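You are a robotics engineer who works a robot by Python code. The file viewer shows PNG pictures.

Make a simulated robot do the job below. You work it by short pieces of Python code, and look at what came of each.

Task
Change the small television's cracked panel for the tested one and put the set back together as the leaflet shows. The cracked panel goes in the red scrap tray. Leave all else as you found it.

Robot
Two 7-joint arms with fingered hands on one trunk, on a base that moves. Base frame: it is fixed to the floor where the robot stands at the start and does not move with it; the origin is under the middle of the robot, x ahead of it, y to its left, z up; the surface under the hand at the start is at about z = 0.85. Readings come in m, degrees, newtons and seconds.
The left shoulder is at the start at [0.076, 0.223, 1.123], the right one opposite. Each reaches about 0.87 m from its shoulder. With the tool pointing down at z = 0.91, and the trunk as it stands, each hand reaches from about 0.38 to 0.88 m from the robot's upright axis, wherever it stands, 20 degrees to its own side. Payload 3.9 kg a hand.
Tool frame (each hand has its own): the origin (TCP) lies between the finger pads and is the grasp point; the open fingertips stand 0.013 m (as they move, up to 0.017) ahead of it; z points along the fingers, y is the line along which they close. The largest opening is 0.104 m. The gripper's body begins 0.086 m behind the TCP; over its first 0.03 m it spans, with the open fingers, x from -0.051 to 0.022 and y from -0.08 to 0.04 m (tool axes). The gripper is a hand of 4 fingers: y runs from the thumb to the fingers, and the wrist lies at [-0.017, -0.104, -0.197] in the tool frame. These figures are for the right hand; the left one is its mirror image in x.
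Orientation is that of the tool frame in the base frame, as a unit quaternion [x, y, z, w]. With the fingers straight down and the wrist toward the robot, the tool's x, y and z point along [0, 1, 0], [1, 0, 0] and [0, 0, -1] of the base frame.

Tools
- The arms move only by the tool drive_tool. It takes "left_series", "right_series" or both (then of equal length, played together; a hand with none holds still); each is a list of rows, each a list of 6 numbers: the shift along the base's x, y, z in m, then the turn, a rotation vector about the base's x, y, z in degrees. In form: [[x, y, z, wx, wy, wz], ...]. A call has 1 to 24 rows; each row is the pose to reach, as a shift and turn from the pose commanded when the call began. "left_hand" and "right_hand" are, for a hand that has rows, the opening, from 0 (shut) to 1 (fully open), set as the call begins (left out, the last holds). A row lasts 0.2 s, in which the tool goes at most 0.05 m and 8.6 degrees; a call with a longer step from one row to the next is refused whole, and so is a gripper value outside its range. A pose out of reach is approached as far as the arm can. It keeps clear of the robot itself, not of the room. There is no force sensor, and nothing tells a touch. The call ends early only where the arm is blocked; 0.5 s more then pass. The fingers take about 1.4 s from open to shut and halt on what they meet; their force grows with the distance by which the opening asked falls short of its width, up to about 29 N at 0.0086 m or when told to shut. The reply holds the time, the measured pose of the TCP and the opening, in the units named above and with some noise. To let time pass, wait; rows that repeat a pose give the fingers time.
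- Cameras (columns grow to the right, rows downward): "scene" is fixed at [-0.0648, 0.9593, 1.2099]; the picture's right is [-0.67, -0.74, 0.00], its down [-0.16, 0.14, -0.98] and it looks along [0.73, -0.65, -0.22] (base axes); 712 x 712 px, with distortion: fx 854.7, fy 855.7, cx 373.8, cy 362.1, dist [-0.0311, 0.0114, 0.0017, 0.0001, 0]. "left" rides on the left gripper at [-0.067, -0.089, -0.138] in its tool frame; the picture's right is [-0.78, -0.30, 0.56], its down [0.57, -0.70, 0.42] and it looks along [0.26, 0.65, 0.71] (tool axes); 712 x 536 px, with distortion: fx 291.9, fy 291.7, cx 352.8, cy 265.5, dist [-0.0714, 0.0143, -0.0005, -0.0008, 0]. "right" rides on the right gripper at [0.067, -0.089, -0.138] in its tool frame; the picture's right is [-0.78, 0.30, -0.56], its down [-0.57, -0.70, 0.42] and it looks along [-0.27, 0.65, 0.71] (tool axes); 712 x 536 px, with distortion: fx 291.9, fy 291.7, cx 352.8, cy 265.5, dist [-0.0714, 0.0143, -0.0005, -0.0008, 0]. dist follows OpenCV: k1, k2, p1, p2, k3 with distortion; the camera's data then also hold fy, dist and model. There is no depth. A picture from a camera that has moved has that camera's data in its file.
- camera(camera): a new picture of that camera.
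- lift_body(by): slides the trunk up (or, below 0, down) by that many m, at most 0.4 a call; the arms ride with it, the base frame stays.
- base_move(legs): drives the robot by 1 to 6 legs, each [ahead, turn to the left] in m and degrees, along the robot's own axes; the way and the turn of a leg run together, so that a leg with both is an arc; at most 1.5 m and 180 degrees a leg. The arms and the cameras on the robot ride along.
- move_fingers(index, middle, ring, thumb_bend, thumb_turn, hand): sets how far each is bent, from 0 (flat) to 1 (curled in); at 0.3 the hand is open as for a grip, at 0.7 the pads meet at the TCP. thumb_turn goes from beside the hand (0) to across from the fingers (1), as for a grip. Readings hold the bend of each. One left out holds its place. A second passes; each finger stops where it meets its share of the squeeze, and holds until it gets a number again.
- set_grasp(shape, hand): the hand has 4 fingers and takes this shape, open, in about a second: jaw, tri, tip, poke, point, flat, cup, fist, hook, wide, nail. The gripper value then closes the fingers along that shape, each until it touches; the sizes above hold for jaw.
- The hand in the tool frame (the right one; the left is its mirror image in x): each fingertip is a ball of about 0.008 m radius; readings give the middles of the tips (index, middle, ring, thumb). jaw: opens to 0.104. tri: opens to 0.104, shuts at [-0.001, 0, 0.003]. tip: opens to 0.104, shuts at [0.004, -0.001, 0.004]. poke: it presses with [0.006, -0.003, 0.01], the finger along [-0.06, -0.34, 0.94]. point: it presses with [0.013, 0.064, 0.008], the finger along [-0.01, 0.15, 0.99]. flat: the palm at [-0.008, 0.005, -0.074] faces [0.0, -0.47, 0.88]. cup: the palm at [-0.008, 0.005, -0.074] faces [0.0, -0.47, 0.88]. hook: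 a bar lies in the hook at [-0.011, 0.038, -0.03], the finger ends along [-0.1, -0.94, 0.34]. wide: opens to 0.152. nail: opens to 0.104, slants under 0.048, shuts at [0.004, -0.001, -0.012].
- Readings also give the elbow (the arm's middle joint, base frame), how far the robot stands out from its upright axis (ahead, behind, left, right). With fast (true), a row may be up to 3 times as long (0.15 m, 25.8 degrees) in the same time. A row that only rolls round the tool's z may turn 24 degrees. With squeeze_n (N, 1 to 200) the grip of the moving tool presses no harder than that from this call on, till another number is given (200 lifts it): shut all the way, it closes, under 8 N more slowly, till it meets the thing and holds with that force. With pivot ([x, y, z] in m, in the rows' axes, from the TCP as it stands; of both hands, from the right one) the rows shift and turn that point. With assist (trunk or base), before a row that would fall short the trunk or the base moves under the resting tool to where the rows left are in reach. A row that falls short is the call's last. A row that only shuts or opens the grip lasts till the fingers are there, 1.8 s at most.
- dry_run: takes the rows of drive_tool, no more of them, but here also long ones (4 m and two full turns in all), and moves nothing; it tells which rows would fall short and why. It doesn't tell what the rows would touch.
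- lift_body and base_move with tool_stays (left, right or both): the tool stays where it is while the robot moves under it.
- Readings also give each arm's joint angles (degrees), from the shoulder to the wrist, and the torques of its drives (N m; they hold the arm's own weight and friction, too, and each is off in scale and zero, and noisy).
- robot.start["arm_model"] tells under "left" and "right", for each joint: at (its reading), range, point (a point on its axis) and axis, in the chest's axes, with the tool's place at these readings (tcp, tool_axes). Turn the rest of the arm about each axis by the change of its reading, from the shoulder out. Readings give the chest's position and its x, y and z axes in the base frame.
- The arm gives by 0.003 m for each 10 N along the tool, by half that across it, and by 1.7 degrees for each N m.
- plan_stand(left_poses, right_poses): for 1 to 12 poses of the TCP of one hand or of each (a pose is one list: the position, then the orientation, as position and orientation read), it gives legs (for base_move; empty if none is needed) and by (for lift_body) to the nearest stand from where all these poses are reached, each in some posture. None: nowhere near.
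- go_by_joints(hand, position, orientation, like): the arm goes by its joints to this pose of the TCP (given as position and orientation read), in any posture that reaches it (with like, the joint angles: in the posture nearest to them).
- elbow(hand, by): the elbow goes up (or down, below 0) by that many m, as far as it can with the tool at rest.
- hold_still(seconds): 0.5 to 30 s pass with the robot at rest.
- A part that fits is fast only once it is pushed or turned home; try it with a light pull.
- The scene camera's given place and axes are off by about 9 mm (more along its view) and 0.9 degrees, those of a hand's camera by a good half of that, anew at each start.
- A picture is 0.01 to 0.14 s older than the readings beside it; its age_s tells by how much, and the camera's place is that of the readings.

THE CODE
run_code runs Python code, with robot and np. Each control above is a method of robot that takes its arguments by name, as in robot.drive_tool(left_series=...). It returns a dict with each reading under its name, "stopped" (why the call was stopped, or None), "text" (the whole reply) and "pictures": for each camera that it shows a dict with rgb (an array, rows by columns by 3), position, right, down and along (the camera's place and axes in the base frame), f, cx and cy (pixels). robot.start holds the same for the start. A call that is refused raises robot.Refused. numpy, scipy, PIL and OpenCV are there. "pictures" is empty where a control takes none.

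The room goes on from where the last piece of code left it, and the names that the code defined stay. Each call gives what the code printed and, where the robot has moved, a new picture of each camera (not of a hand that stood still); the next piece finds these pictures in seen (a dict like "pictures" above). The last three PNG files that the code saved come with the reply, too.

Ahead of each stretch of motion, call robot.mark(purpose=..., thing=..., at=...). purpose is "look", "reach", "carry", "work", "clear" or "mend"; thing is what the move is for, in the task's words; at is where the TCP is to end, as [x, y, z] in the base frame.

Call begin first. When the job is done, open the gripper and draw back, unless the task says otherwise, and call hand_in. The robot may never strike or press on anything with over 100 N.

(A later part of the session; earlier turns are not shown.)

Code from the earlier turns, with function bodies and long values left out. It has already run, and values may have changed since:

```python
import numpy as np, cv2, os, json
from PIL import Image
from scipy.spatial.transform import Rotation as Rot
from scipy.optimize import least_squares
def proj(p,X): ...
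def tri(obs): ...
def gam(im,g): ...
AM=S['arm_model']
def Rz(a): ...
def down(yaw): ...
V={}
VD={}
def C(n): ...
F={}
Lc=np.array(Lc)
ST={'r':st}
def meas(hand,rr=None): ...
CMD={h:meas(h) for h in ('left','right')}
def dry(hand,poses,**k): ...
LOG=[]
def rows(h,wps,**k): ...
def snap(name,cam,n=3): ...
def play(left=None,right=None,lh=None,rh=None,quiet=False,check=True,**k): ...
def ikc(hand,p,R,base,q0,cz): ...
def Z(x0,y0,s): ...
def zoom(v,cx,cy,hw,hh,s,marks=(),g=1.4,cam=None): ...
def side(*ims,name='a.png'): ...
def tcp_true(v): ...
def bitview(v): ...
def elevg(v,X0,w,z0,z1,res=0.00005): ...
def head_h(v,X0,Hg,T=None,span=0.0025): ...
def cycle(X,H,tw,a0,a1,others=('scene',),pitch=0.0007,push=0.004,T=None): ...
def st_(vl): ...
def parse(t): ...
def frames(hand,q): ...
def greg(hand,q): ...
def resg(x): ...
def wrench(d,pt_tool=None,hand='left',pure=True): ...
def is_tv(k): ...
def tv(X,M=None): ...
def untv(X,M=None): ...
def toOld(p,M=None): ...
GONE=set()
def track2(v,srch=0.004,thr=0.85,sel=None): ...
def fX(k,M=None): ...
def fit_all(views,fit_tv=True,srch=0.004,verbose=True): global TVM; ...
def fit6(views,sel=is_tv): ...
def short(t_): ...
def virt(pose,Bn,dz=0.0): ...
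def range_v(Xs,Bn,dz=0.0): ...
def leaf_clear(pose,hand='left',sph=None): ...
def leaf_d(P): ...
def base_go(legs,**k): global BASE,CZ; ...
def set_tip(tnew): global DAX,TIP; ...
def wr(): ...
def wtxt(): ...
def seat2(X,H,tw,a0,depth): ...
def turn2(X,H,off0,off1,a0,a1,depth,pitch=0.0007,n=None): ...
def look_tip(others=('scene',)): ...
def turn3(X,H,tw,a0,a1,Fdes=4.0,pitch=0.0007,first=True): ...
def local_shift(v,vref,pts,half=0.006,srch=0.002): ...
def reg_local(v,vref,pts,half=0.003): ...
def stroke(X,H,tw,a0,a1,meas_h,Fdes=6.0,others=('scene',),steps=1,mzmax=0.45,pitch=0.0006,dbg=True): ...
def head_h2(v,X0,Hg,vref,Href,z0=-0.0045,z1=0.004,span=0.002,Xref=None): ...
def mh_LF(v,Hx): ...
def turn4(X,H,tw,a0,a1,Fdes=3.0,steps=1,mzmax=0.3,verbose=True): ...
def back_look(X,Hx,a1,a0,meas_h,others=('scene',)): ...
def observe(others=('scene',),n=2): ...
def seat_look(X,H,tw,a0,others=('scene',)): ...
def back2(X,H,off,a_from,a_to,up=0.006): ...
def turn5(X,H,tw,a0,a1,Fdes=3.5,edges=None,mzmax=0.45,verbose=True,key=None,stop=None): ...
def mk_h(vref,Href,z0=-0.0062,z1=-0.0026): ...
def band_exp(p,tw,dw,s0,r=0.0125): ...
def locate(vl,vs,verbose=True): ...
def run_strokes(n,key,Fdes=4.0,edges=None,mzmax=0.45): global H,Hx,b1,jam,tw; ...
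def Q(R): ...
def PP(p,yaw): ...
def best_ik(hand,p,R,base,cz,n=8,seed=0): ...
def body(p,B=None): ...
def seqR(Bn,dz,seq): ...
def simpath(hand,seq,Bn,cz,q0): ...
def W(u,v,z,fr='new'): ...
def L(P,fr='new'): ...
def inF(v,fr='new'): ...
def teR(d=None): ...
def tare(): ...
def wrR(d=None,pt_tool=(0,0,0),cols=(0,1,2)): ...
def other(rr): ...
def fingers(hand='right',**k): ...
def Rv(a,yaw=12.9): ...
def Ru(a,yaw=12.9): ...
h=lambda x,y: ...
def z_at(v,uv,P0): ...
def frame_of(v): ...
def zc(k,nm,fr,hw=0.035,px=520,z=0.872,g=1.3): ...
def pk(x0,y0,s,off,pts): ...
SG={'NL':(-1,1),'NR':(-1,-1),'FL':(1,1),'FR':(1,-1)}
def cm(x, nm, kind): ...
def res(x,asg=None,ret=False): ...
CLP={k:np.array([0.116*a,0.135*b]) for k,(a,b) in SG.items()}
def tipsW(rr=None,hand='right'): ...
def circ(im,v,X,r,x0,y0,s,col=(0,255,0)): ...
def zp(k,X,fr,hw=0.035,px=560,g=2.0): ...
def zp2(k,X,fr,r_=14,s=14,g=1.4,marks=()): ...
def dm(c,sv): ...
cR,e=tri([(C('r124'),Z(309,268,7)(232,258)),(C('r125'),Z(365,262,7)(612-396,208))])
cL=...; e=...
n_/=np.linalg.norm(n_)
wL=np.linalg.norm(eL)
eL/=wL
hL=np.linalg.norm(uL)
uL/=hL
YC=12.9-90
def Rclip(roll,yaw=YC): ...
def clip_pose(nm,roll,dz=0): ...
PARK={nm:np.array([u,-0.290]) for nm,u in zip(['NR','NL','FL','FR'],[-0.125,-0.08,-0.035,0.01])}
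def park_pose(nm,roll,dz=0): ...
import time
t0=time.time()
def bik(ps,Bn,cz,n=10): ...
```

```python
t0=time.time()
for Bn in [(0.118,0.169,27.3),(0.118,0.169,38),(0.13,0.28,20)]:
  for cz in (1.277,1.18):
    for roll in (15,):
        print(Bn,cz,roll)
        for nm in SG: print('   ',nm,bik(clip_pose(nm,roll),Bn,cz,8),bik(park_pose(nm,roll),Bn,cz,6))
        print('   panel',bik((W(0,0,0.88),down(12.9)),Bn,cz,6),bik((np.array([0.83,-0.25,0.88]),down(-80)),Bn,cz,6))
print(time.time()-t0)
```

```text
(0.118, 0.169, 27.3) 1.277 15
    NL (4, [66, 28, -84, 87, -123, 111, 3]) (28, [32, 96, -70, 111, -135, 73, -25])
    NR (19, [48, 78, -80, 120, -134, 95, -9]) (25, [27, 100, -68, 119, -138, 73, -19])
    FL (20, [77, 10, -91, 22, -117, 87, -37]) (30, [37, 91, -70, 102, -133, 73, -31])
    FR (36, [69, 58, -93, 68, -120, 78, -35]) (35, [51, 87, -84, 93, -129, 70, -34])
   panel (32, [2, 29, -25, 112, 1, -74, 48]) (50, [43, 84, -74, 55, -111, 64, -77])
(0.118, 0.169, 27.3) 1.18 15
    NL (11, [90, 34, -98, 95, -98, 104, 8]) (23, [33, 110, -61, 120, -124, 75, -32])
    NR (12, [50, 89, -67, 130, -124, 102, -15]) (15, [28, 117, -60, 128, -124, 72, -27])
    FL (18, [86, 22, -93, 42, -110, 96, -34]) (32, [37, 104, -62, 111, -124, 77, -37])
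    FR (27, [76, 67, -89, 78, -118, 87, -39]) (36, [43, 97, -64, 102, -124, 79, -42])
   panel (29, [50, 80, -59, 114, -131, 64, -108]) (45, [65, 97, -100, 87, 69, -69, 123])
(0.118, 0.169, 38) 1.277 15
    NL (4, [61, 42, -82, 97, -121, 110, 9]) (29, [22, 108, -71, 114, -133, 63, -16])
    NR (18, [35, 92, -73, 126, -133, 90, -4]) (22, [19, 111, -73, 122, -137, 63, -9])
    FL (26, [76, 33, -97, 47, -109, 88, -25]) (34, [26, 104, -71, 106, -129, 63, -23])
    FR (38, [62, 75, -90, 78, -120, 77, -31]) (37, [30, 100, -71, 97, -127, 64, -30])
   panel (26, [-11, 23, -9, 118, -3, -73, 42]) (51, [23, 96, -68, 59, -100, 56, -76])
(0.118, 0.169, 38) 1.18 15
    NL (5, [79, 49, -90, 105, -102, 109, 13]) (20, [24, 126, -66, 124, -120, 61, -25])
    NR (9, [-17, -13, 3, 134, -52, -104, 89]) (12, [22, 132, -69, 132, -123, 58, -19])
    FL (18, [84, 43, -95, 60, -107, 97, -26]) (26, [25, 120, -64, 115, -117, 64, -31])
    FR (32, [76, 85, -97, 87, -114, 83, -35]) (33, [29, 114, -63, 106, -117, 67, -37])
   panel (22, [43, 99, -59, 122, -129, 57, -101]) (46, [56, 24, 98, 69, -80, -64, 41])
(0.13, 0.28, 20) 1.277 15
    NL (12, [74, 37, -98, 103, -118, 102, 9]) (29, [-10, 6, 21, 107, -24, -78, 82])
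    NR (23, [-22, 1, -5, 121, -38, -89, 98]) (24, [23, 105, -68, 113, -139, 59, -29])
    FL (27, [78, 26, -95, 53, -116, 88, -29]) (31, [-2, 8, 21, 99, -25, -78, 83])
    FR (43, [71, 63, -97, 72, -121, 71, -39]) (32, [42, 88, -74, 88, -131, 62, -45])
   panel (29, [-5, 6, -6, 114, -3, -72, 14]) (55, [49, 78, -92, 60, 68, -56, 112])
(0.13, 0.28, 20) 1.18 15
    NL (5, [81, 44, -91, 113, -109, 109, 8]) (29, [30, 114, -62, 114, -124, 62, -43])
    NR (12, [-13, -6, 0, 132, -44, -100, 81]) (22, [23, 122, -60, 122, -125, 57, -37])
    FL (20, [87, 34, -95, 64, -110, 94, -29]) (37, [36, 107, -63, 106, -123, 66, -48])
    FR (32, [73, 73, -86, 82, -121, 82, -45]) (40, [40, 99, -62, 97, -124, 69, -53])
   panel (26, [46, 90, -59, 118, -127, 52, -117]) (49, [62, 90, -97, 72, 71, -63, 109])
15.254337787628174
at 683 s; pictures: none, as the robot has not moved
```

```python
rgR=np.array(AM['right']['range'])
def famik(ps,Bn,cz,seeds=([2,29,-25,112,1,-74,48],[71,-6,-92,61,40,-78,113],[-10,6,21,107,-24,-78,82],[20,40,-60,100,20,-70,-30],[75,20,-95,60,60,-80,140])):
    out=[]
    for q0 in seeds:
        e,q=ikc('right',*ps,Bn,np.array(q0,float),cz)
        if e<0.05 and q[5]<0: out.append((int(np.minimum(q-rgR[:,0],rgR[:,1]-q).min()),np.round(q).astype(int).tolist()))
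    return max(out) if out else None
t0=time.time()
for Bn in [(0.118,0.169,27.3),(0.118,0.169,42)]:
  for nm in SG:
    c=CLP[nm]
    for yaw,roll in[(YC,15),(YC,30),(YC+180,0),(YC+180,15),(12.9,0)]:
        print(Bn[2],nm,yaw,roll,famik((W(c[0],c[1],0.8785),Rclip(roll,yaw)),Bn,1.277))
print(time.time()-t0)
```

```text
27.3 NL -77.1 15 (21, [94, 23, -117, 106, 87, -85, -150])
27.3 NL -77.1 30 (15, [84, 23, -113, 109, 70, -99, -136])
27.3 NL 102.9 0 (27, [8, 29, -28, 116, 52, -76, -35])
27.3 NL 102.9 15 (23, [70, 67, -112, 121, 10, -19, 43])
27.3 NL 12.9 0 (28, [1, 18, -46, 116, -20, -86, 62])
27.3 NR -77.1 15 (16, [-17, -6, -9, 116, -48, -95, 104])
27.3 NR -77.1 30 (24, [-26, 6, -18, 119, -46, -87, 126])
27.3 NR 102.9 0 (28, [-15, 74, -7, 116, 101, -58, -66])
27.3 NR 102.9 15 (19, [-28, 87, -6, 124, 102, -32, -73])
27.3 NR 12.9 0 (11, [50, 102, -111, 132, -11, -42, 121])
27.3 FL -77.1 15 (17, [57, -5, -29, 26, -7, -95, 143])
27.3 FL -77.1 30 (12, [44, -10, -17, 39, -37, -91, 148])
27.3 FL 102.9 0 (48, [64, 36, -69, 50, 113, -55, -64])
27.3 FL 102.9 15 (62, [47, 40, -51, 74, 80, -47, -53])
27.3 FL 12.9 0 (54, [55, 41, -76, 81, 29, -61, 85])
27.3 FR -77.1 15 (24, [27, 5, 6, 67, -36, -90, 108])
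27.3 FR -77.1 30 (29, [17, 7, -1, 76, -37, -81, 122])
27.3 FR 102.9 0 (42, [52, 55, -57, 44, 120, -72, -90])
27.3 FR 102.9 15 (56, [32, 61, -34, 71, 104, -59, -87])
27.3 FR 12.9 0 (54, [12, 39, -13, 90, 22, -61, 32])
42 NL -77.1 15 (24, [86, 44, -117, 119, 81, -88, -142])
42 NL -77.1 30 (15, [80, 41, -116, 121, 69, -99, -127])
42 NL 102.9 0 (17, [-10, 38, -14, 127, 54, -71, -33])
42 NL 102.9 15 (17, [59, 87, -112, 126, -13, -17, 62])
42 NL 12.9 0 (20, [-20, 6, -28, 123, -32, -80, 50])
42 NR -77.1 15 (15, [-27, -8, 3, 124, -43, -94, 106])
42 NR -77.1 30 (17, [-39, 1, -6, 126, -45, -82, 128])
42 NR 102.9 0 (23, [-35, 37, 28, 120, 83, -85, -71])
42 NR 102.9 15 (16, [-45, 35, 27, 128, 80, -68, -81])
42 NR 12.9 0 (11, [41, 117, -118, 133, -30, -39, 144])
42 FL -77.1 15 (14, [38, -4, 7, 53, -42, -100, 128])
42 FL -77.1 30 (20, [28, -3, -4, 62, -44, -95, 140])
42 FL 102.9 0 (53, [34, 51, -33, 74, 89, -62, -54])
42 FL 102.9 15 (55, [20, 47, -21, 89, 68, -56, -52])
42 FL 12.9 0 (46, [60, 67, -94, 98, 32, -54, 105])
42 FR -77.1 15 (23, [15, 9, 20, 81, -35, -92, 104])
42 FR -77.1 30 (30, [2, 16, 7, 89, -29, -85, 123])
42 FR 102.9 0 (38, [16, 65, -12, 62, 104, -77, -84])
42 FR 102.9 15 (55, [-1, 68, -4, 80, 104, -59, -87])
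42 FR 12.9 0 (45, [-6, 33, 13, 98, 20, -64, 24])
7.565155506134033
at 683 s; pictures: none, as the robot has not moved
```

```python
YC=12.9+90
for nm,u in zip(['NL','NR','FL','FR'],[-0.125,-0.08,-0.035,0.01]):
    print(nm,[famik((W(u,-0.29,0.868),Rz(dy)@Rclip(15,YC)),(0.118,0.169,27.3),1.277) for dy in (0,-30)])
c=CLP['NL']; PH=W(c[0]+0.007,c[1],0.925); RH=Rclip(8,YC)
p0,R0=CMD['right']
seq=rows('right',[(p0+[0,0,0.045],R0,0.02),(p0+[0.01,-0.03,0.075],R0,0.035),(PH+[0,0.02,0.02],RH),(PH,RH)],rnd=0.8)
print(len(seq),dry('right',seq))
```

```text
NL [(36, [-30, 49, 24, 106, 93, -77, -97]), (26, [-32, 31, 28, 117, 70, -69, -70])]
NR [(42, [-24, 60, 15, 98, 101, -70, -97]), (33, [-28, 40, 23, 111, 73, -64, -66])]
FL [(51, [-13, 71, 1, 88, 111, -63, -100]), (40, [-21, 49, 17, 103, 77, -58, -64])]
FR [(49, [2, 73, -12, 77, 115, -64, -103]), (49, [-14, 69, 0, 95, 92, -44, -63])]
19 every row is in reach
right fingertips at the last pose, as now bent (base frame): [[0.537, 0.373, 0.928], [0.562, 0.379, 0.931], [0.585, 0.385, 0.937], [0.583, 0.236, 0.929]]
at 683 s; pictures: scene
```

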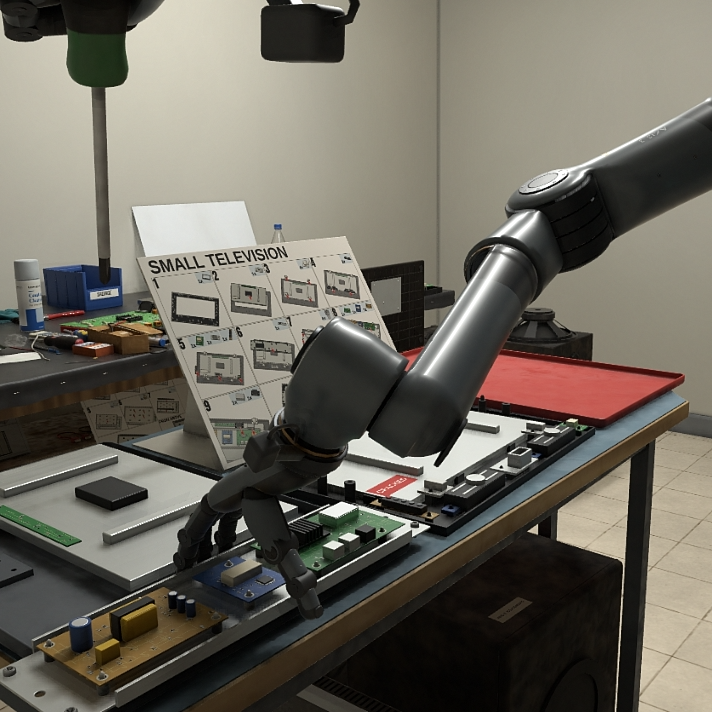

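```python
robot.mark(purpose='reach',thing='near-left white clip',at=[float(x) for x in W(c[0]+0.007,c[1],0.8785)])
play(right=seq)
rr=other(robot.set_grasp(shape='tip',hand='right')); print(rr['right_fingertips'],rr['right_bend'],rr['right_width'])
snap('r138','right',3); snap('s138','scene',3)
Image.fromarray(gam(V['r138']['rgb'],1.3)).resize((1424,1072),Image.LANCZOS).save('a.png')
print(GONE)
```

```text
right p [0.5685 0.3047 0.9246] err mm [ 1.  -1.6 -0.4] deg [ 0.    0.15 -0.  ] w 0.1308 q [89.4, 69.6, -123.4, 126.0, 37.4, -11.5, 30.6] tq [14.24, 4.14, 6.08, 0.56, -0.57, 0.52, 0.02]
t 687.2 stopped None chest [0.1151, 0.1746, 1.2719]
[[0.0121, 0.0591, 0.0023], [-0.0111, -0.002, -0.0407], [-0.0305, -0.0078, -0.0487], [0.0012, -0.061, 0.0015]] [0.31, 0.9, 0.92, 0.36, 0.97] 0.0922
set()
at 691 s; pictures: scene, right, a.png
```

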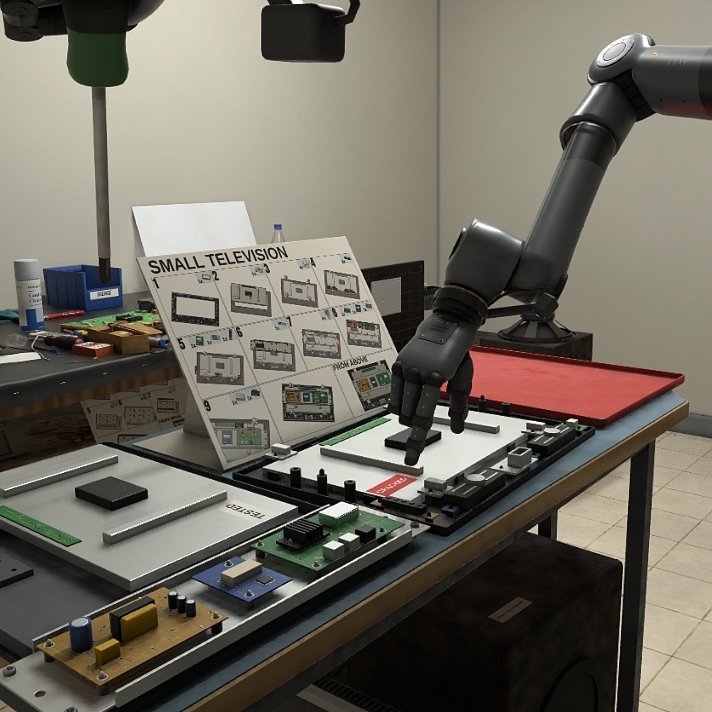

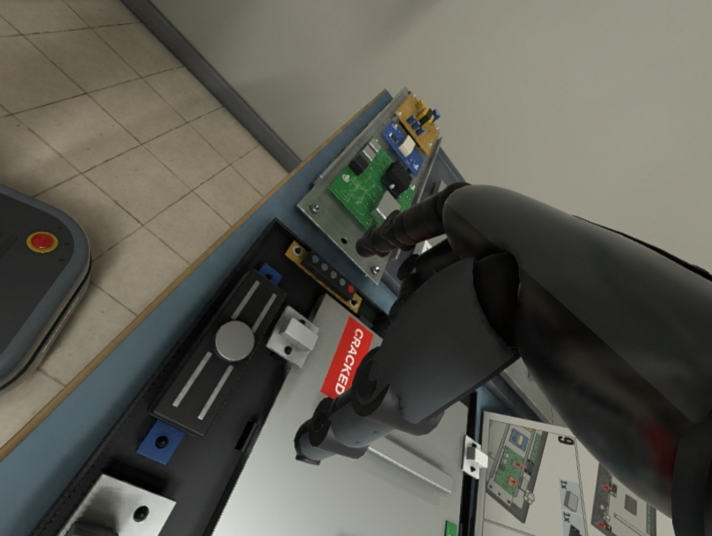

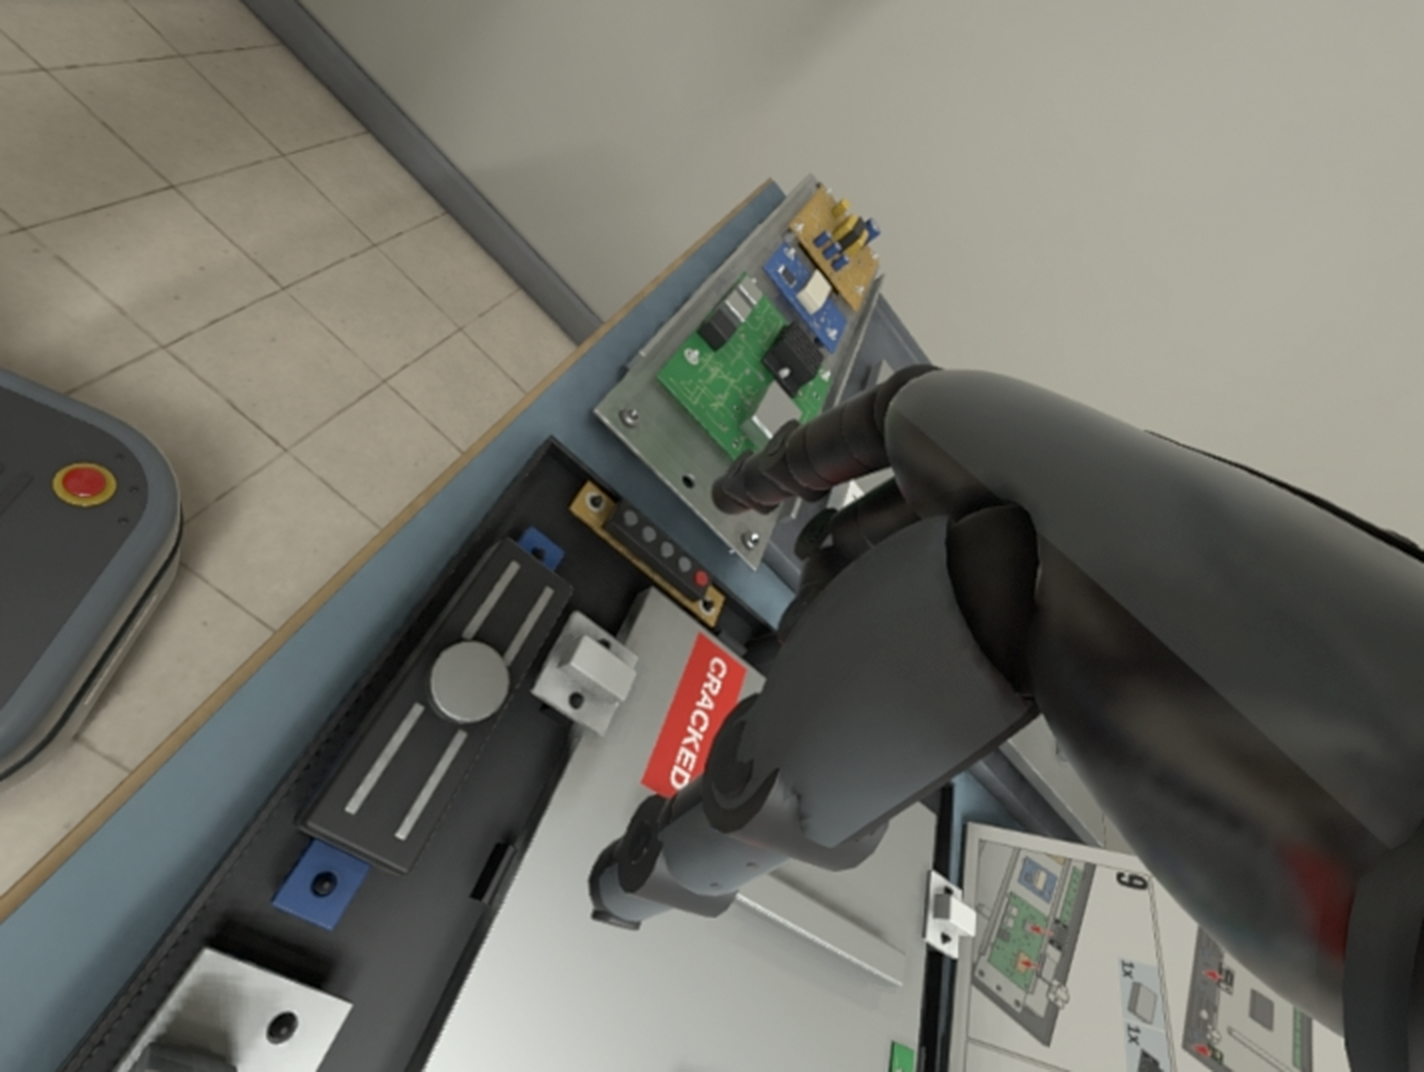

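```python
from scipy.ndimage import map_coordinates, gaussian_filter1d
CLIPB=[(np.array([0,0,-0.001]),np.array([0.015,0.016,0.001])),(np.array([0,0,0.005]),np.array([0.012,0.0055,0.005]))]   # origin: middle of the plate's top
def box_hit(o,P,c,hs):
    d=P-o; 
    with np.errstate(divide='ignore',invalid='ignore'):
        t1=(c-hs-o)/d; t2=(c+hs-o)/d
    tn=np.nanmax(np.minimum(t1,t2),axis=1); tf=np.nanmin(np.maximum(t1,t2),axis=1)
    return (tn<tf)&(tn<1)&(tf>0)
def box_samples(boxes,o,step,occ=(),skip=None):
    S=[];Dv=[];ID=[]
    for bi,(c,hs) in enumerate(boxes):
        for ax in range(3):
            a1,a2=[a for a in range(3) if a!=ax]
            for s1 in(-1,1):
                for s2 in(-1,1):
                    if skip and skip(bi,ax,s1,s2): continue
                    n=max(1,int(2*hs[ax]/step)); t_=((np.arange(n)+.5)/n*2-1)*max(hs[ax]-0.0007,0)
                    P=np.tile(c,(n,1)).astype(float); P[:,ax]+=t_; P[:,a1]+=s1*hs[a1]; P[:,a2]+=s2*hs[a2]
                    S.append(P); Dv.append(np.tile(np.eye(3)[ax],(n,1))); ID+=[(bi,ax,s1,s2)]*n
    S=np.vstack(S);Dv=np.vstack(Dv); vis=np.ones(len(S),bool)
    for c,hs in list(boxes)+list(occ): vis&=~box_hit(o,S,c,hs-0.00008)
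    return S[vis],Dv[vis],[i for i,k in zip(ID,vis) if k]
def sph_free(p,X,sph):
    ok=np.ones(len(X),bool); o=p['position']; d=X-o; l=np.linalg.norm(d,axis=1); d=d/l[:,None]
    for c,r in sph:
        t_=np.clip(d@(c-o),0,l); ok&=np.linalg.norm(o+d*t_[:,None]-c,axis=1)>r
    return ok
def edge_meas(p,X,Dw,w,thr=4.0,mask=None):
    im=p.get('f32',p['rgb']).astype(np.float32); uv=proj(p,X); t_=proj(p,X+Dw*1e-4)-uv; t_/=np.linalg.norm(t_,axis=1)[:,None]+1e-12; n=np.c_[-t_[:,1],t_[:,0]]
    s=np.arange(-w-1,w+1.01,0.25); G=uv[:,None,None,:]+n[:,None,None,:]*s[None,:,None,None]+t_[:,None,None,:]*np.array([-.8,0,.8])[None,None,:,None]
    Gf=G.reshape(len(X),-1,2).astype(np.float32); pr=cv2.remap(im,Gf[...,0],Gf[...,1],cv2.INTER_CUBIC).reshape(len(X),len(s),3,3).mean(2)
    g=np.linalg.norm(gaussian_filter1d(pr,1.6,axis=1,order=1),axis=2)*4/np.sqrt(3)
    gw=g*np.exp(-0.5*(s/(0.9*w))**2); pk_=np.zeros_like(g,bool); pk_[:,1:-1]=(g[:,1:-1]>=g[:,:-2])&(g[:,1:-1]>g[:,2:]); pk_&=np.abs(s)<=w
    i=np.argmax(gw*pk_,axis=1); r=np.arange(len(X)); i=np.clip(i,1,len(s)-2); a,b,c_=g[r,i-1],g[r,i],g[r,i+1]
    off=s[i]+0.25*0.5*(a-c_)/np.minimum(a-2*b+c_,-1e-6); H,W_=im.shape[:2]
    ok=pk_[r,i]&(b>thr)&(uv[:,0]>3)&(uv[:,0]<W_-4)&(uv[:,1]>3)&(uv[:,1]<H-4)
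    if mask is not None: ok&=~mask[np.clip(uv[:,1].round().astype(int),0,H-1),np.clip(uv[:,0].round().astype(int),0,W_-1)]
    return uv+n*off[:,None],n,np.minimum(b/20,1)*ok
def fit_box(cams,boxes,pose,sigT=(0.003,)*3,sigR=(2,2,2),ws=(4,2.5,1.5,1.2),step=0.0012,sph=(),occ=(),masks=None,skip=None,name=None,zoomhw=0.032,quiet=False):
    """cams: list of camera dicts; pose (p,R) of the model; deltas in the model's own axes"""
    p0,R0=np.array(pose[0],float),pose[1]; x=np.zeros(6); sig=np.r_[sigT,np.radians(sigR)]
    P_=lambda x:(p0+R0@x[:3],R0@Rot.from_rotvec(x[3:]).as_matrix())
    for w in ws:
        pp,RR=P_(x); M=[]
        for j,p in enumerate(cams):
            S,Dv,_=box_samples(boxes,RR.T@(p['position']-pp),step,occ,skip); X=pp+S@RR.T; k=sph_free(p,X,sph); S,Dv,X=S[k],Dv[k],X[k]
            if len(S)==0: continue
            m,n,wt=edge_meas(p,X,Dv@RR.T,w,mask=masks[j] if masks else None); k=wt>0; M.append((p,S[k],m[k],n[k],wt[k]))
        def res(x):
            pp,RR=P_(x); return np.concatenate([((proj(p,pp+S@RR.T)-m)*n).sum(1)*np.sqrt(wt)/0.3 for p,S,m,n,wt in M]+[np.repeat(x/sig/np.sqrt(8)*3,8)])
        s_=least_squares(res,x,loss='cauchy' if w<2 else 'soft_l1',x_scale=sig); x=s_.x
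    pp,RR=P_(x); cov=np.linalg.inv(s_.jac.T@s_.jac)*9
    if not quiet: print('d mm',np.round(x[:3]*1e3,2),'deg',np.round(np.degrees(x[3:]),2),'sd',np.round(np.sqrt(np.diag(cov))*np.r_[[1e3]*3,[57.3]*3],2),'n/med',[(len(S),round(float(np.median(np.abs(((proj(p,pp+S@RR.T)-m)*n).sum(1)))),2)) for p,S,m,n,wt in M if len(S)])
    if name:
        ims=[]
        for p,S,m,n,wt in M:
            c=proj(p,pp); r_=round(p['f']*zoomhw/np.linalg.norm(pp-p['position'])); s=min(320,950//len(M))/r_; x0,y0=int(round(c[0]-r_)),int(round(c[1]-r_))
            im=gam(cv2.warpAffine(p['rgb'],np.float32([[s,0,(0.5-x0)*s-0.5],[0,s,(0.5-y0)*s-0.5]]),(int(2*r_*s),)*2,flags=cv2.INTER_LANCZOS4),1.3).copy()
            Sa,_,_=box_samples(boxes,RR.T@(p['position']-pp),step,occ,skip)
            for q in (proj(p,pp+Sa@RR.T)-[x0,y0]+.5)*s: cv2.circle(im,(int(q[0]),int(q[1])),1,(255,0,0),-1)
            for q in (m-[x0,y0]+.5)*s: cv2.circle(im,(int(q[0]),int(q[1])),1,(0,255,0),-1)
            cv2.putText(im,'x0=%d y0=%d s=%.4f'%(x0,y0,s),(4,14),0,0.5,(255,255,0),1); ims.append(im)
        side(*ims,name=name)
    return pp,RR
ZC=0.8664
def clip_nom(nm): return (W(*CLP[nm],ZC),Rz(12.9))
GONE|={k for k in F if k.startswith(('scr','dow','cap','pb','mb','pw','pq'))}
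print([k for k in F if k not in GONE])
fit_all(['r138','s138'],fit_tv=False)
ps=fit_box([C('r138'),C('s138')],CLIPB,clip_nom('NL'),sigR=(0.3,0.3,1),name='a.png'); print(L(ps[0]))
print(tcp_true('r138')[0]-meas('right')[0], tcp_true('r138')[0]-CMD['right'][0])
```

```text
['frFL', 'frNL', 'frFR', 'frNR', 'spkR', 'lf0', 'lf1', 'lf2', 'lf3', 'lf4', 'lf5', 'lf6', 'lf7', 'lf8', 'lf9', 'lf10', 'lf11', 'lf12', 'lf13', 'lf14', 'lf15', 'lf16', 'lf17', 'lf18', 'lf19', 'lf20', 'lf21', 'lf22', 'lf23', 'lf24', 'lf25', 'lf26', 'lf27', 'lf28', 'lf29', 'lf30', 'lf31', 'lf32', 'lf33', 'lf34', 'lf35', 'lf36', 'lf37', 'lf38', 'lf39', 'lf40', 'lf41', 'lf42', 'lf43', 'lf44', 'lf45', 'lf46', 'lf47', 'lf48', 'lf49', 'lf50', 'lf51', 'lf52', 'lf53', 'lf54', 'lf55', 'lf56', 'lf57', 'lf58', 'lf59', 'crk1', 'crk2', 'spkL', 'tst1', 'tst2', 'gs1', 'gs2', 'key1', 'h1', 'h2', 'h3', 'h4', 'gs_0', 'gs_1', 'gs_2', 'gs_3', 'gs_4', 'gs_5', 'gs_6', 'cg0', 'cg1', 'cg2', 'cg3', 'cg4', 'cg5', 'cg6', 'cl0', 'cl1', 'cl2', 'cLN']
r138 tv 5 med 0.28 static 2 med 0.08 (array([-0.3,  0.9,  1.1]), array([-0.01,  0.04,  0.08]))
s138 tv 5 med 1.17 static 62 med 0.16 
TVM [ 2.6222  0.0097 -0.003 ]
d mm [0.33 0.07 0.28] deg [0.04 0.26 0.36] sd [0.14 0.11 0.14 0.28 0.62 0.52] n/med [(230, 0.34), (223, 0.22)]
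[-0.11566606  0.13507051  0.86668204]
[-0.00035436  0.00210883 -0.00064382] [ 0.00063727  0.00040569 -0.00084382]
at 691 s; pictures: a.png
```

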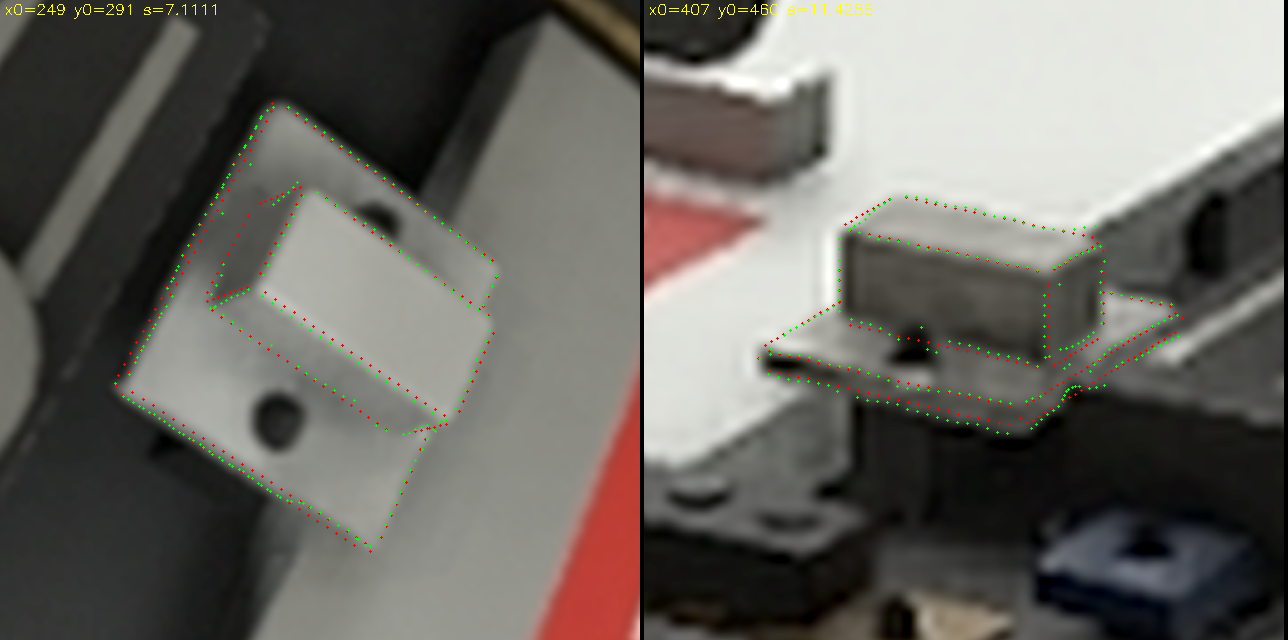

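```python
CLIPB=[(np.array([0,0,-0.00125]),np.array([0.015,0.016,0.00125])),(np.array([0,0,0.005]),np.array([0.012,0.0055,0.005]))]
_bs0=box_samples
def box_samples(boxes,o,step,occ=(),skip=None,f=292.):
    S,Dv,ID=_bs0(boxes,o,step,occ,skip)
    if len(S)==0: return S,Dv,ID
    keep=np.ones(len(S),bool)
    for i,(bi,ax,s1,s2) in enumerate(ID):
        c,hs=boxes[bi]; a1,a2=[a for a in range(3) if a!=ax]; f1=(o[a1]-S[i,a1])*s1>0; f2=(o[a2]-S[i,a2])*s2>0
        if f1 and f2:   # inner edge: drop it where a face beside it is under 2.5 px wide
            d=S[i]-o; l=np.linalg.norm(d); nn=np.cross(d/l,Dv[i]); nn/=np.linalg.norm(nn)+1e-9
            ff=f if l<0.6 else 855.
            if min(abs(nn[a1])*2*hs[a1],abs(nn[a2])*2*hs[a2])*ff/l<2.5: keep[i]=False
    return S[keep],Dv[keep],[i for i,k in zip(ID,keep) if k]
psNL=fit_box([C('r138'),C('s138')],CLIPB,clip_nom('NL'),sigR=(0.3,0.3,1)); print(L(psNL[0]))
YC=12.9+90-14
MID=np.array([0.004,-0.001,0.0055])
def pinch_pose(Xb,roll,yaw=None,mid=None):
    R=Rclip(roll,YC if yaw is None else yaw); return (np.array(Xb)-R@(MID if mid is None else mid),R)
XB=W(CLP['NL'][0]+0.007,CLP['NL'][1],ZC+0.0085)
g=pinch_pose(XB+[0,0,0.014],8)
play(right=rows('right',[(g[0]+[0,0,0.012],g[1],0.008,4),(g[0],g[1],0.005)]),rh=0.21)
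rr=ST['r']; print(rr['right_fingertips'],rr['right_bend'])
snap('r139','right',3); snap('s139','scene',3); rr=ST['r']
side(zoom('r139',345,340,70,70,5),zoom('s139',436,470,40,40,8.75),name='a.png')
```

```text
d mm [0.35 0.13 0.33] deg [ 0.01  0.31 -0.21] sd [0.14 0.11 0.14 0.27 0.69 0.5 ] n/med [(183, 0.24), (177, 0.17)]
[-0.11564967  0.13513092  0.8667256 ]
right p [0.5714 0.3059 0.896 ] err mm [ 0.7 -1.1  1.1] deg [-0.15 -0.25  0.05] w 0.0205 q [66.3, 70.6, -105.3, 124.2, 19.0, -23.1, 47.2] tq [12.88, 5.54, 7.86, 1.62, -1.02, 0.4, 0.02]
t 695.5 stopped None chest [0.1152, 0.1743, 1.2719]
[[0.0086, 0.0168, 0.0043], [-0.0114, -0.0035, -0.0462], [-0.0304, -0.0066, -0.0542], [-0.0002, -0.0202, 0.003]] [0.62, 0.93, 0.95, 0.62, 1.0]
at 696 s; pictures: scene, right, a.png
```

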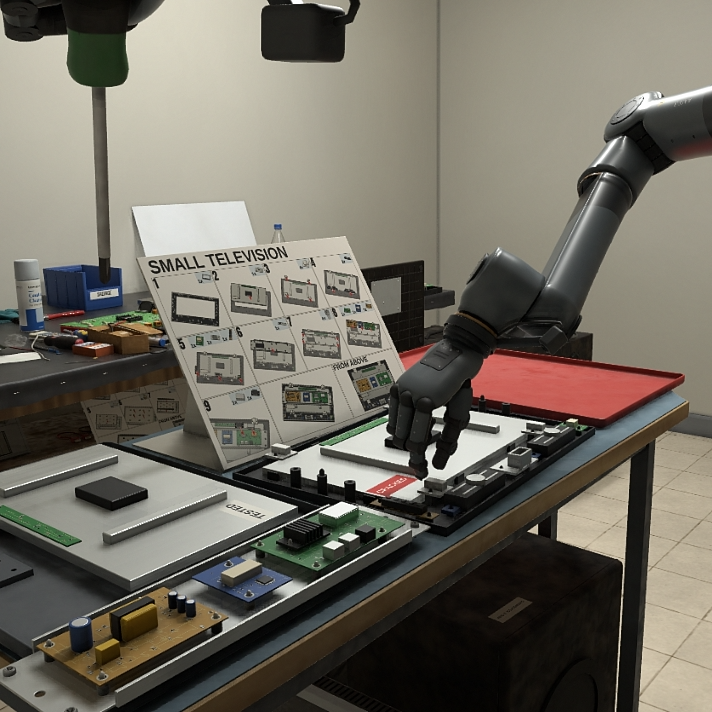

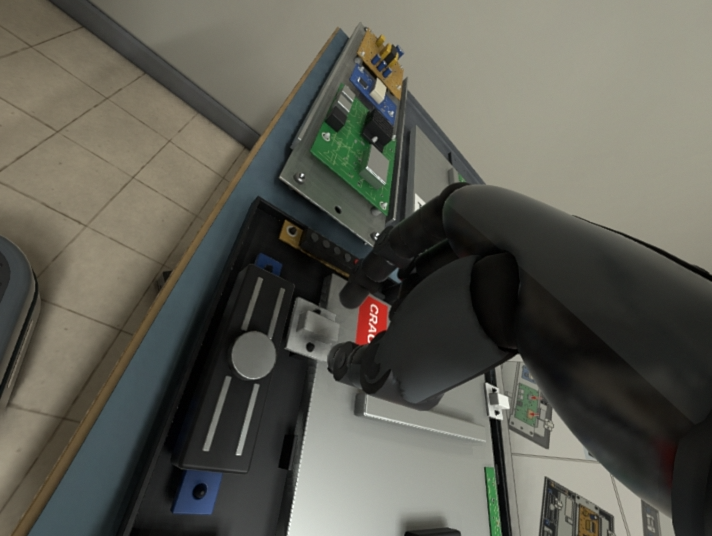

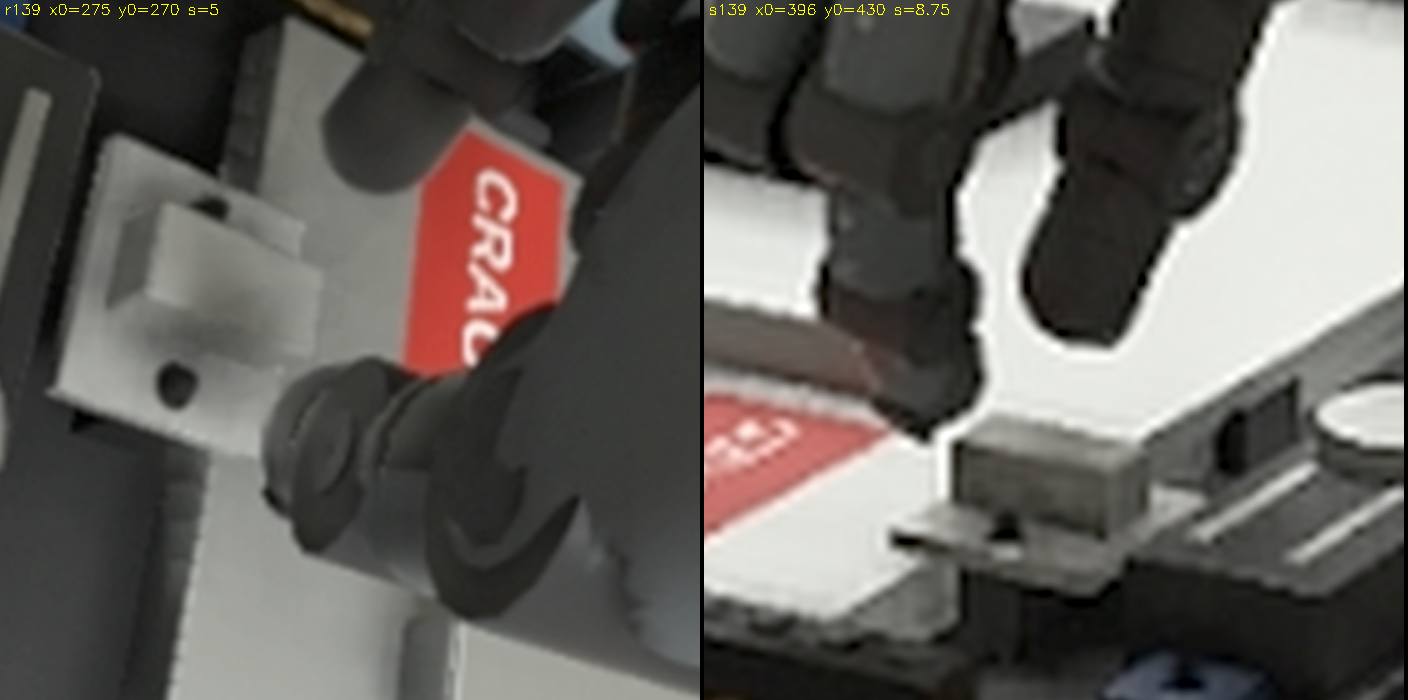

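```python
def tips_v(v,rr=None):
    pt,Rt=tcp_true(v); return np.array([pt+Rt@np.array(t) for t in (rr or ST['r'])['right_fingertips']])
def fsph(T,R,r=0.0095):
    # rough occluders: both tips and the links above them
    out=[]
    for t,sy in((T[0],1),(T[3],-1)):
        for k,(dy,dz,rr_) in enumerate([(0,0,r),(0.004,-0.009,r+0.0005),(0.008,-0.018,r+0.002),(0.012,-0.028,r+0.002),(0.016,-0.04,r+0.003)]): out.append((t+R@np.array([0,sy*dy,dz]),rr_))
    return out
def avg_tips(n=6):
    return np.mean([robot.camera(camera='right').get('right_fingertips',ST['r']['right_fingertips']) for i in range(n)],axis=0)
fit_all(['r139'],fit_tv=False)
T=tips_v('r139'); pt,Rt=tcp_true('r139')
ps=fit_box([C('r139')],CLIPB,psNL,sigT=(0.001,0.001,0.0005),sigR=(0.2,0.2,0.3),sph=fsph(T,Rt),name='b.png')
print('tips in clip frame mm',np.round(((T-psNL[0])@Rz(12.9))[[0,3]]*1e3,1), 'tcp_true-CMD',np.round((pt-CMD['right'][0])*1e3,1))
ims=[]
for v,c_,hw,s_ in[('r139',(345,330),60,6),('s139',(432,465),30,12)]:
    im=zoom(v,*c_,hw,hw,s_,g=2.0)
    for i in(0,3): circ(im,v,T[i],0.008,c_[0]-hw,c_[1]-hw,s_)
    ims.append(im)
side(*ims,name='a.png')
print(robot.camera(camera='right').keys())
```

```text
r139 tv 3 med 0.69 static 2 med 0.20 (array([-0.4, -0.1,  0.5]), array([-0.03,  0.13, -0.05]))
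TVM [ 2.6222  0.0097 -0.003 ]
d mm [ 0.4   0.04 -0.17] deg [ 0.01 -0.01  0.05] sd [0.3  0.22 0.47 0.2  0.2  0.28] n/med [(174, 0.23)]
tips in clip frame mm [[  7.6  18.   23.3]
 [  7.1 -20.   24.6]] tcp_true-CMD [ 1.3  0.  -0. ]
dict_keys(['stopped', 'text', 'taken', 'pictures'])
at 696 s; pictures: b.png, a.png
```

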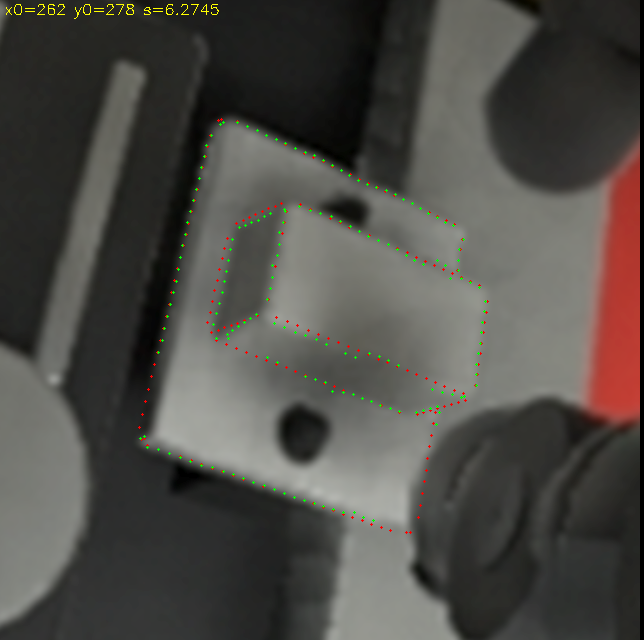

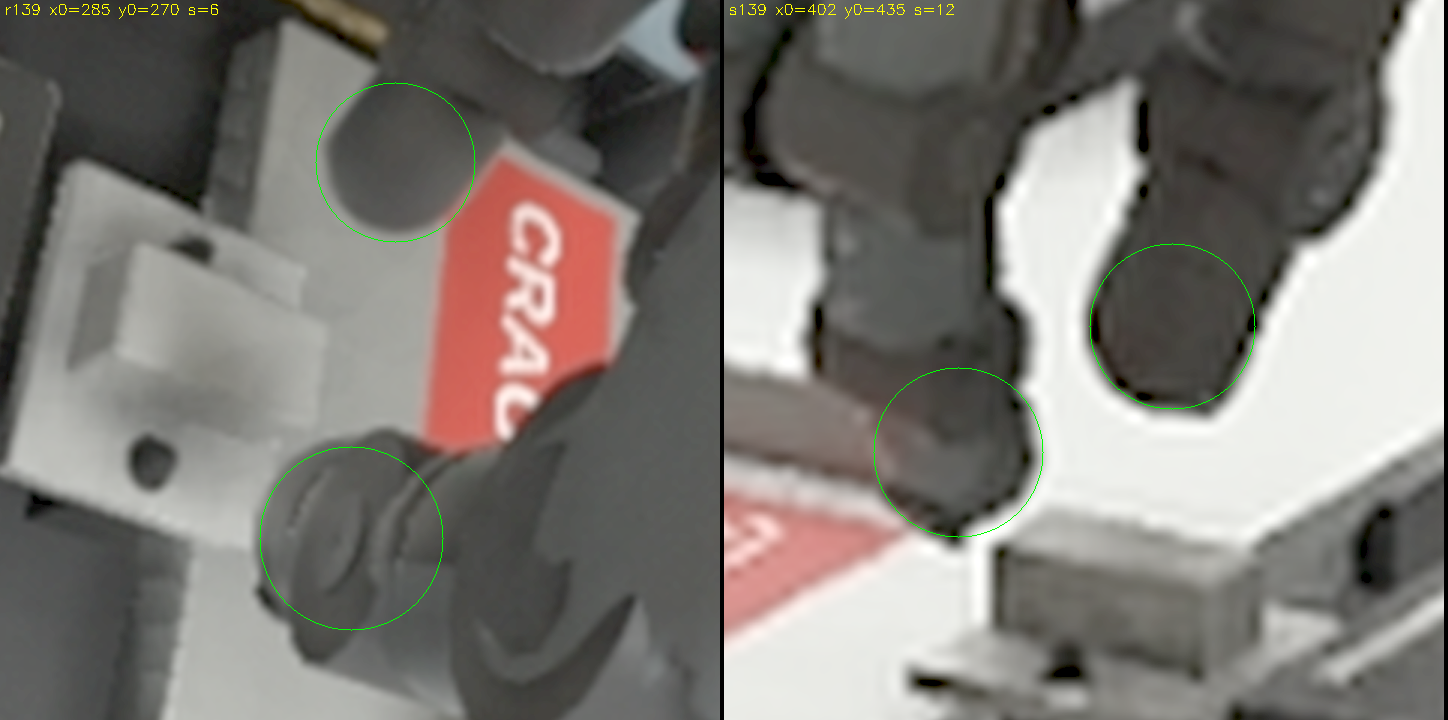

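```python
p0,R0=CMD['right']; G1=(p0+Rz(12.9)@np.array([0,0.0005,-0.0155]),R0)
play(right=rows('right',[(G1[0]+[0,0,0.003],R0,0.006),(G1[0],R0,0.003)]),quiet=True); tare()
play(right=[G1],rh=0.0,squeeze_n=20)
rr=ST['r']; print(rr['right_fingertips'],rr['right_bend'],np.round(wrR(),1))
snap('r140','right',3); snap('s140','scene',3)
VD['r140']=VD['r139']; T=tips_v('r140'); pt,Rt=tcp_true('r140')
ps=fit_box([C('r140')],CLIPB,psNL,sigT=(0.002,0.002,0.001),sigR=(0.2,0.2,0.3),sph=fsph(T,Rt),name='b.png')
print('tips in clip frame mm',np.round(((T-ps[0])@Rz(12.9))[[0,3]]*1e3,1))
side(zoom('r140',345,340,60,60,6,g=1.8),zoom('s140',436,480,30,30,12,g=1.8),name='a.png')
```

```text
right p [0.5696 0.3089 0.8801] err mm [-1.   1.4  0.7] deg [ 0.44 -0.14 -0.14] w 0.0098 q [62.8, 69.0, -103.7, 121.9, 16.2, -22.7, 48.1] tq [12.24, 5.87, 7.14, 0.4, -0.82, -0.02, -0.22]
t 698.7 stopped None chest [0.1147, 0.1742, 1.2719]
[[0.0078, 0.0116, 0.0038], [-0.0107, -0.0022, -0.0549], [-0.0303, -0.0074, -0.0635], [-0.0013, -0.0145, 0.0034]] [0.66, 0.99, 1.0, 0.66, 1.0] [-3.1 -2.8  5.   0.   0.   0. ]
d mm [-1.06 -1.3  -0.76] deg [-0.03  0.    0.03] sd [0.48 0.36 0.76 0.2  0.2  0.29] n/med [(125, 0.19)]
tips in clip frame mm [[  5.8  14.4   8.5]
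 [  8.2 -13.1   9.2]]
at 699 s; pictures: scene, right, b.png, a.png
```

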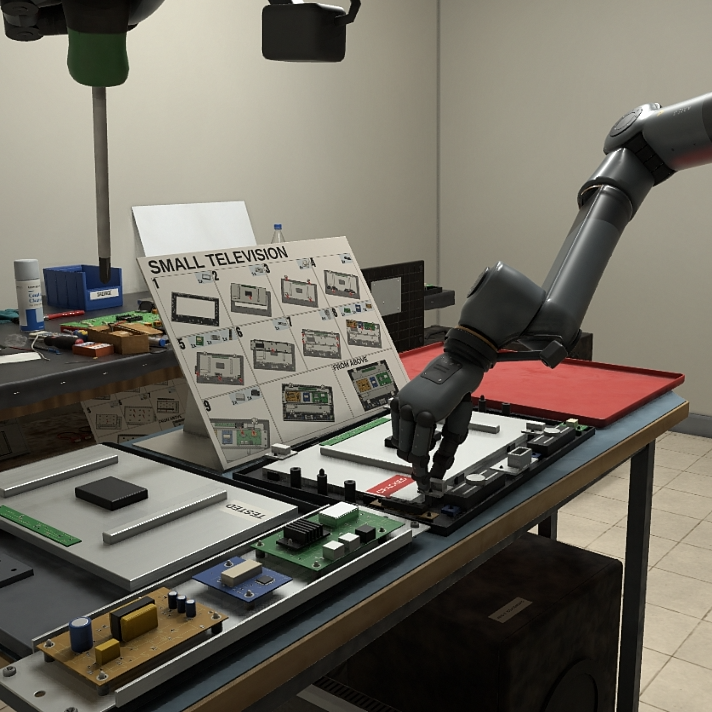

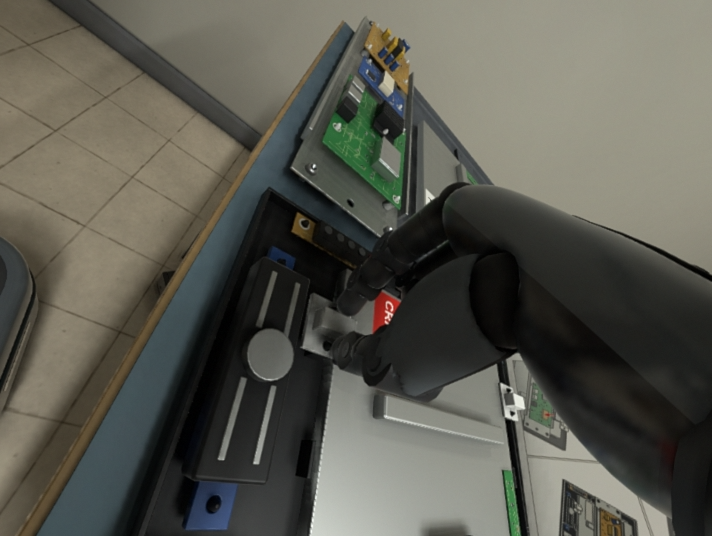

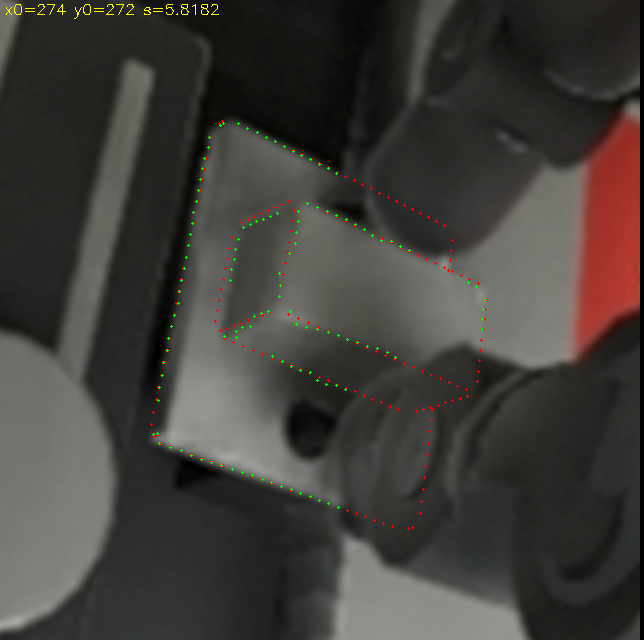

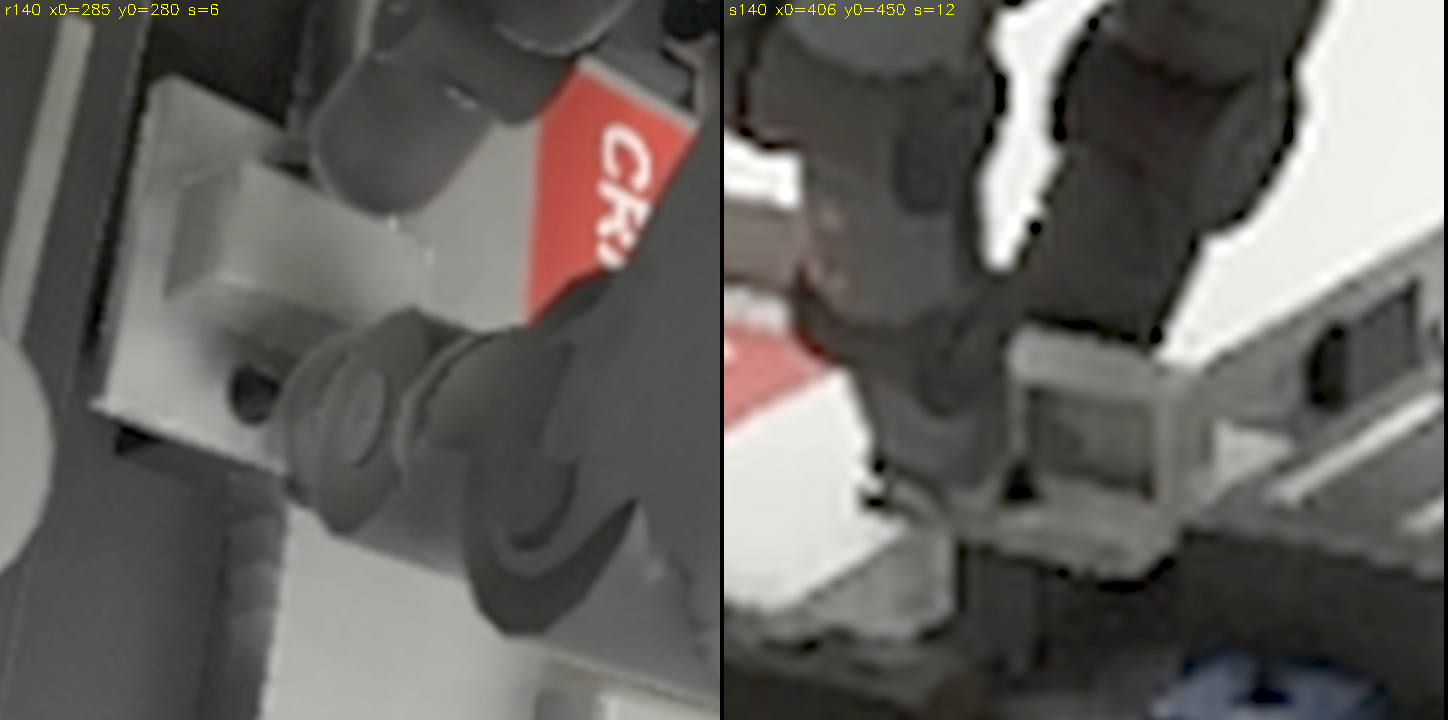

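```python
robot.mark(purpose='work',thing='near-left white clip',at=[float(x) for x in G1[0]+[0,0,0.02]])
INH0=(Rt.T@(ps[0]-pt),Rt.T@ps[1]); print(INH0[0])
play(right=[(G1[0]+[0,0,0.0015*k],R0) for k in range(1,5)])
rr=ST['r']; print(rr['right_fingertips'],np.round(wrR(),1))
snap('r141','right',3); snap('s141','scene',3)
VD['r141']=VD['r139']
side(zoom('r141',345,340,60,60,6,g=1.8),zoom('s141',440,495,45,45,8,g=1.8),name='a.png')
```

```text
[ 0.01101009 -0.00410126  0.01137248]
right p [0.5716 0.3088 0.8852] err mm [ 1.   1.3 -0.2] deg [ 0.08 -0.14  0.07] w 0.0074 q [64.4, 69.3, -104.5, 122.6, 17.9, -22.8, 47.4] tq [13.21, 6.79, 7.13, -0.04, -0.78, -0.28, -0.16]
t 700.0 stopped None chest [0.1147, 0.1742, 1.2719]
[[0.0069, 0.0042, 0.0027], [-0.0108, -0.0018, -0.0566], [-0.0292, -0.0028, -0.0635], [-0.0018, -0.0051, 0.0006]] [-3.3 -0.3  2.8  0.   0.   0. ]
at 700 s; pictures: scene, right, a.png
```

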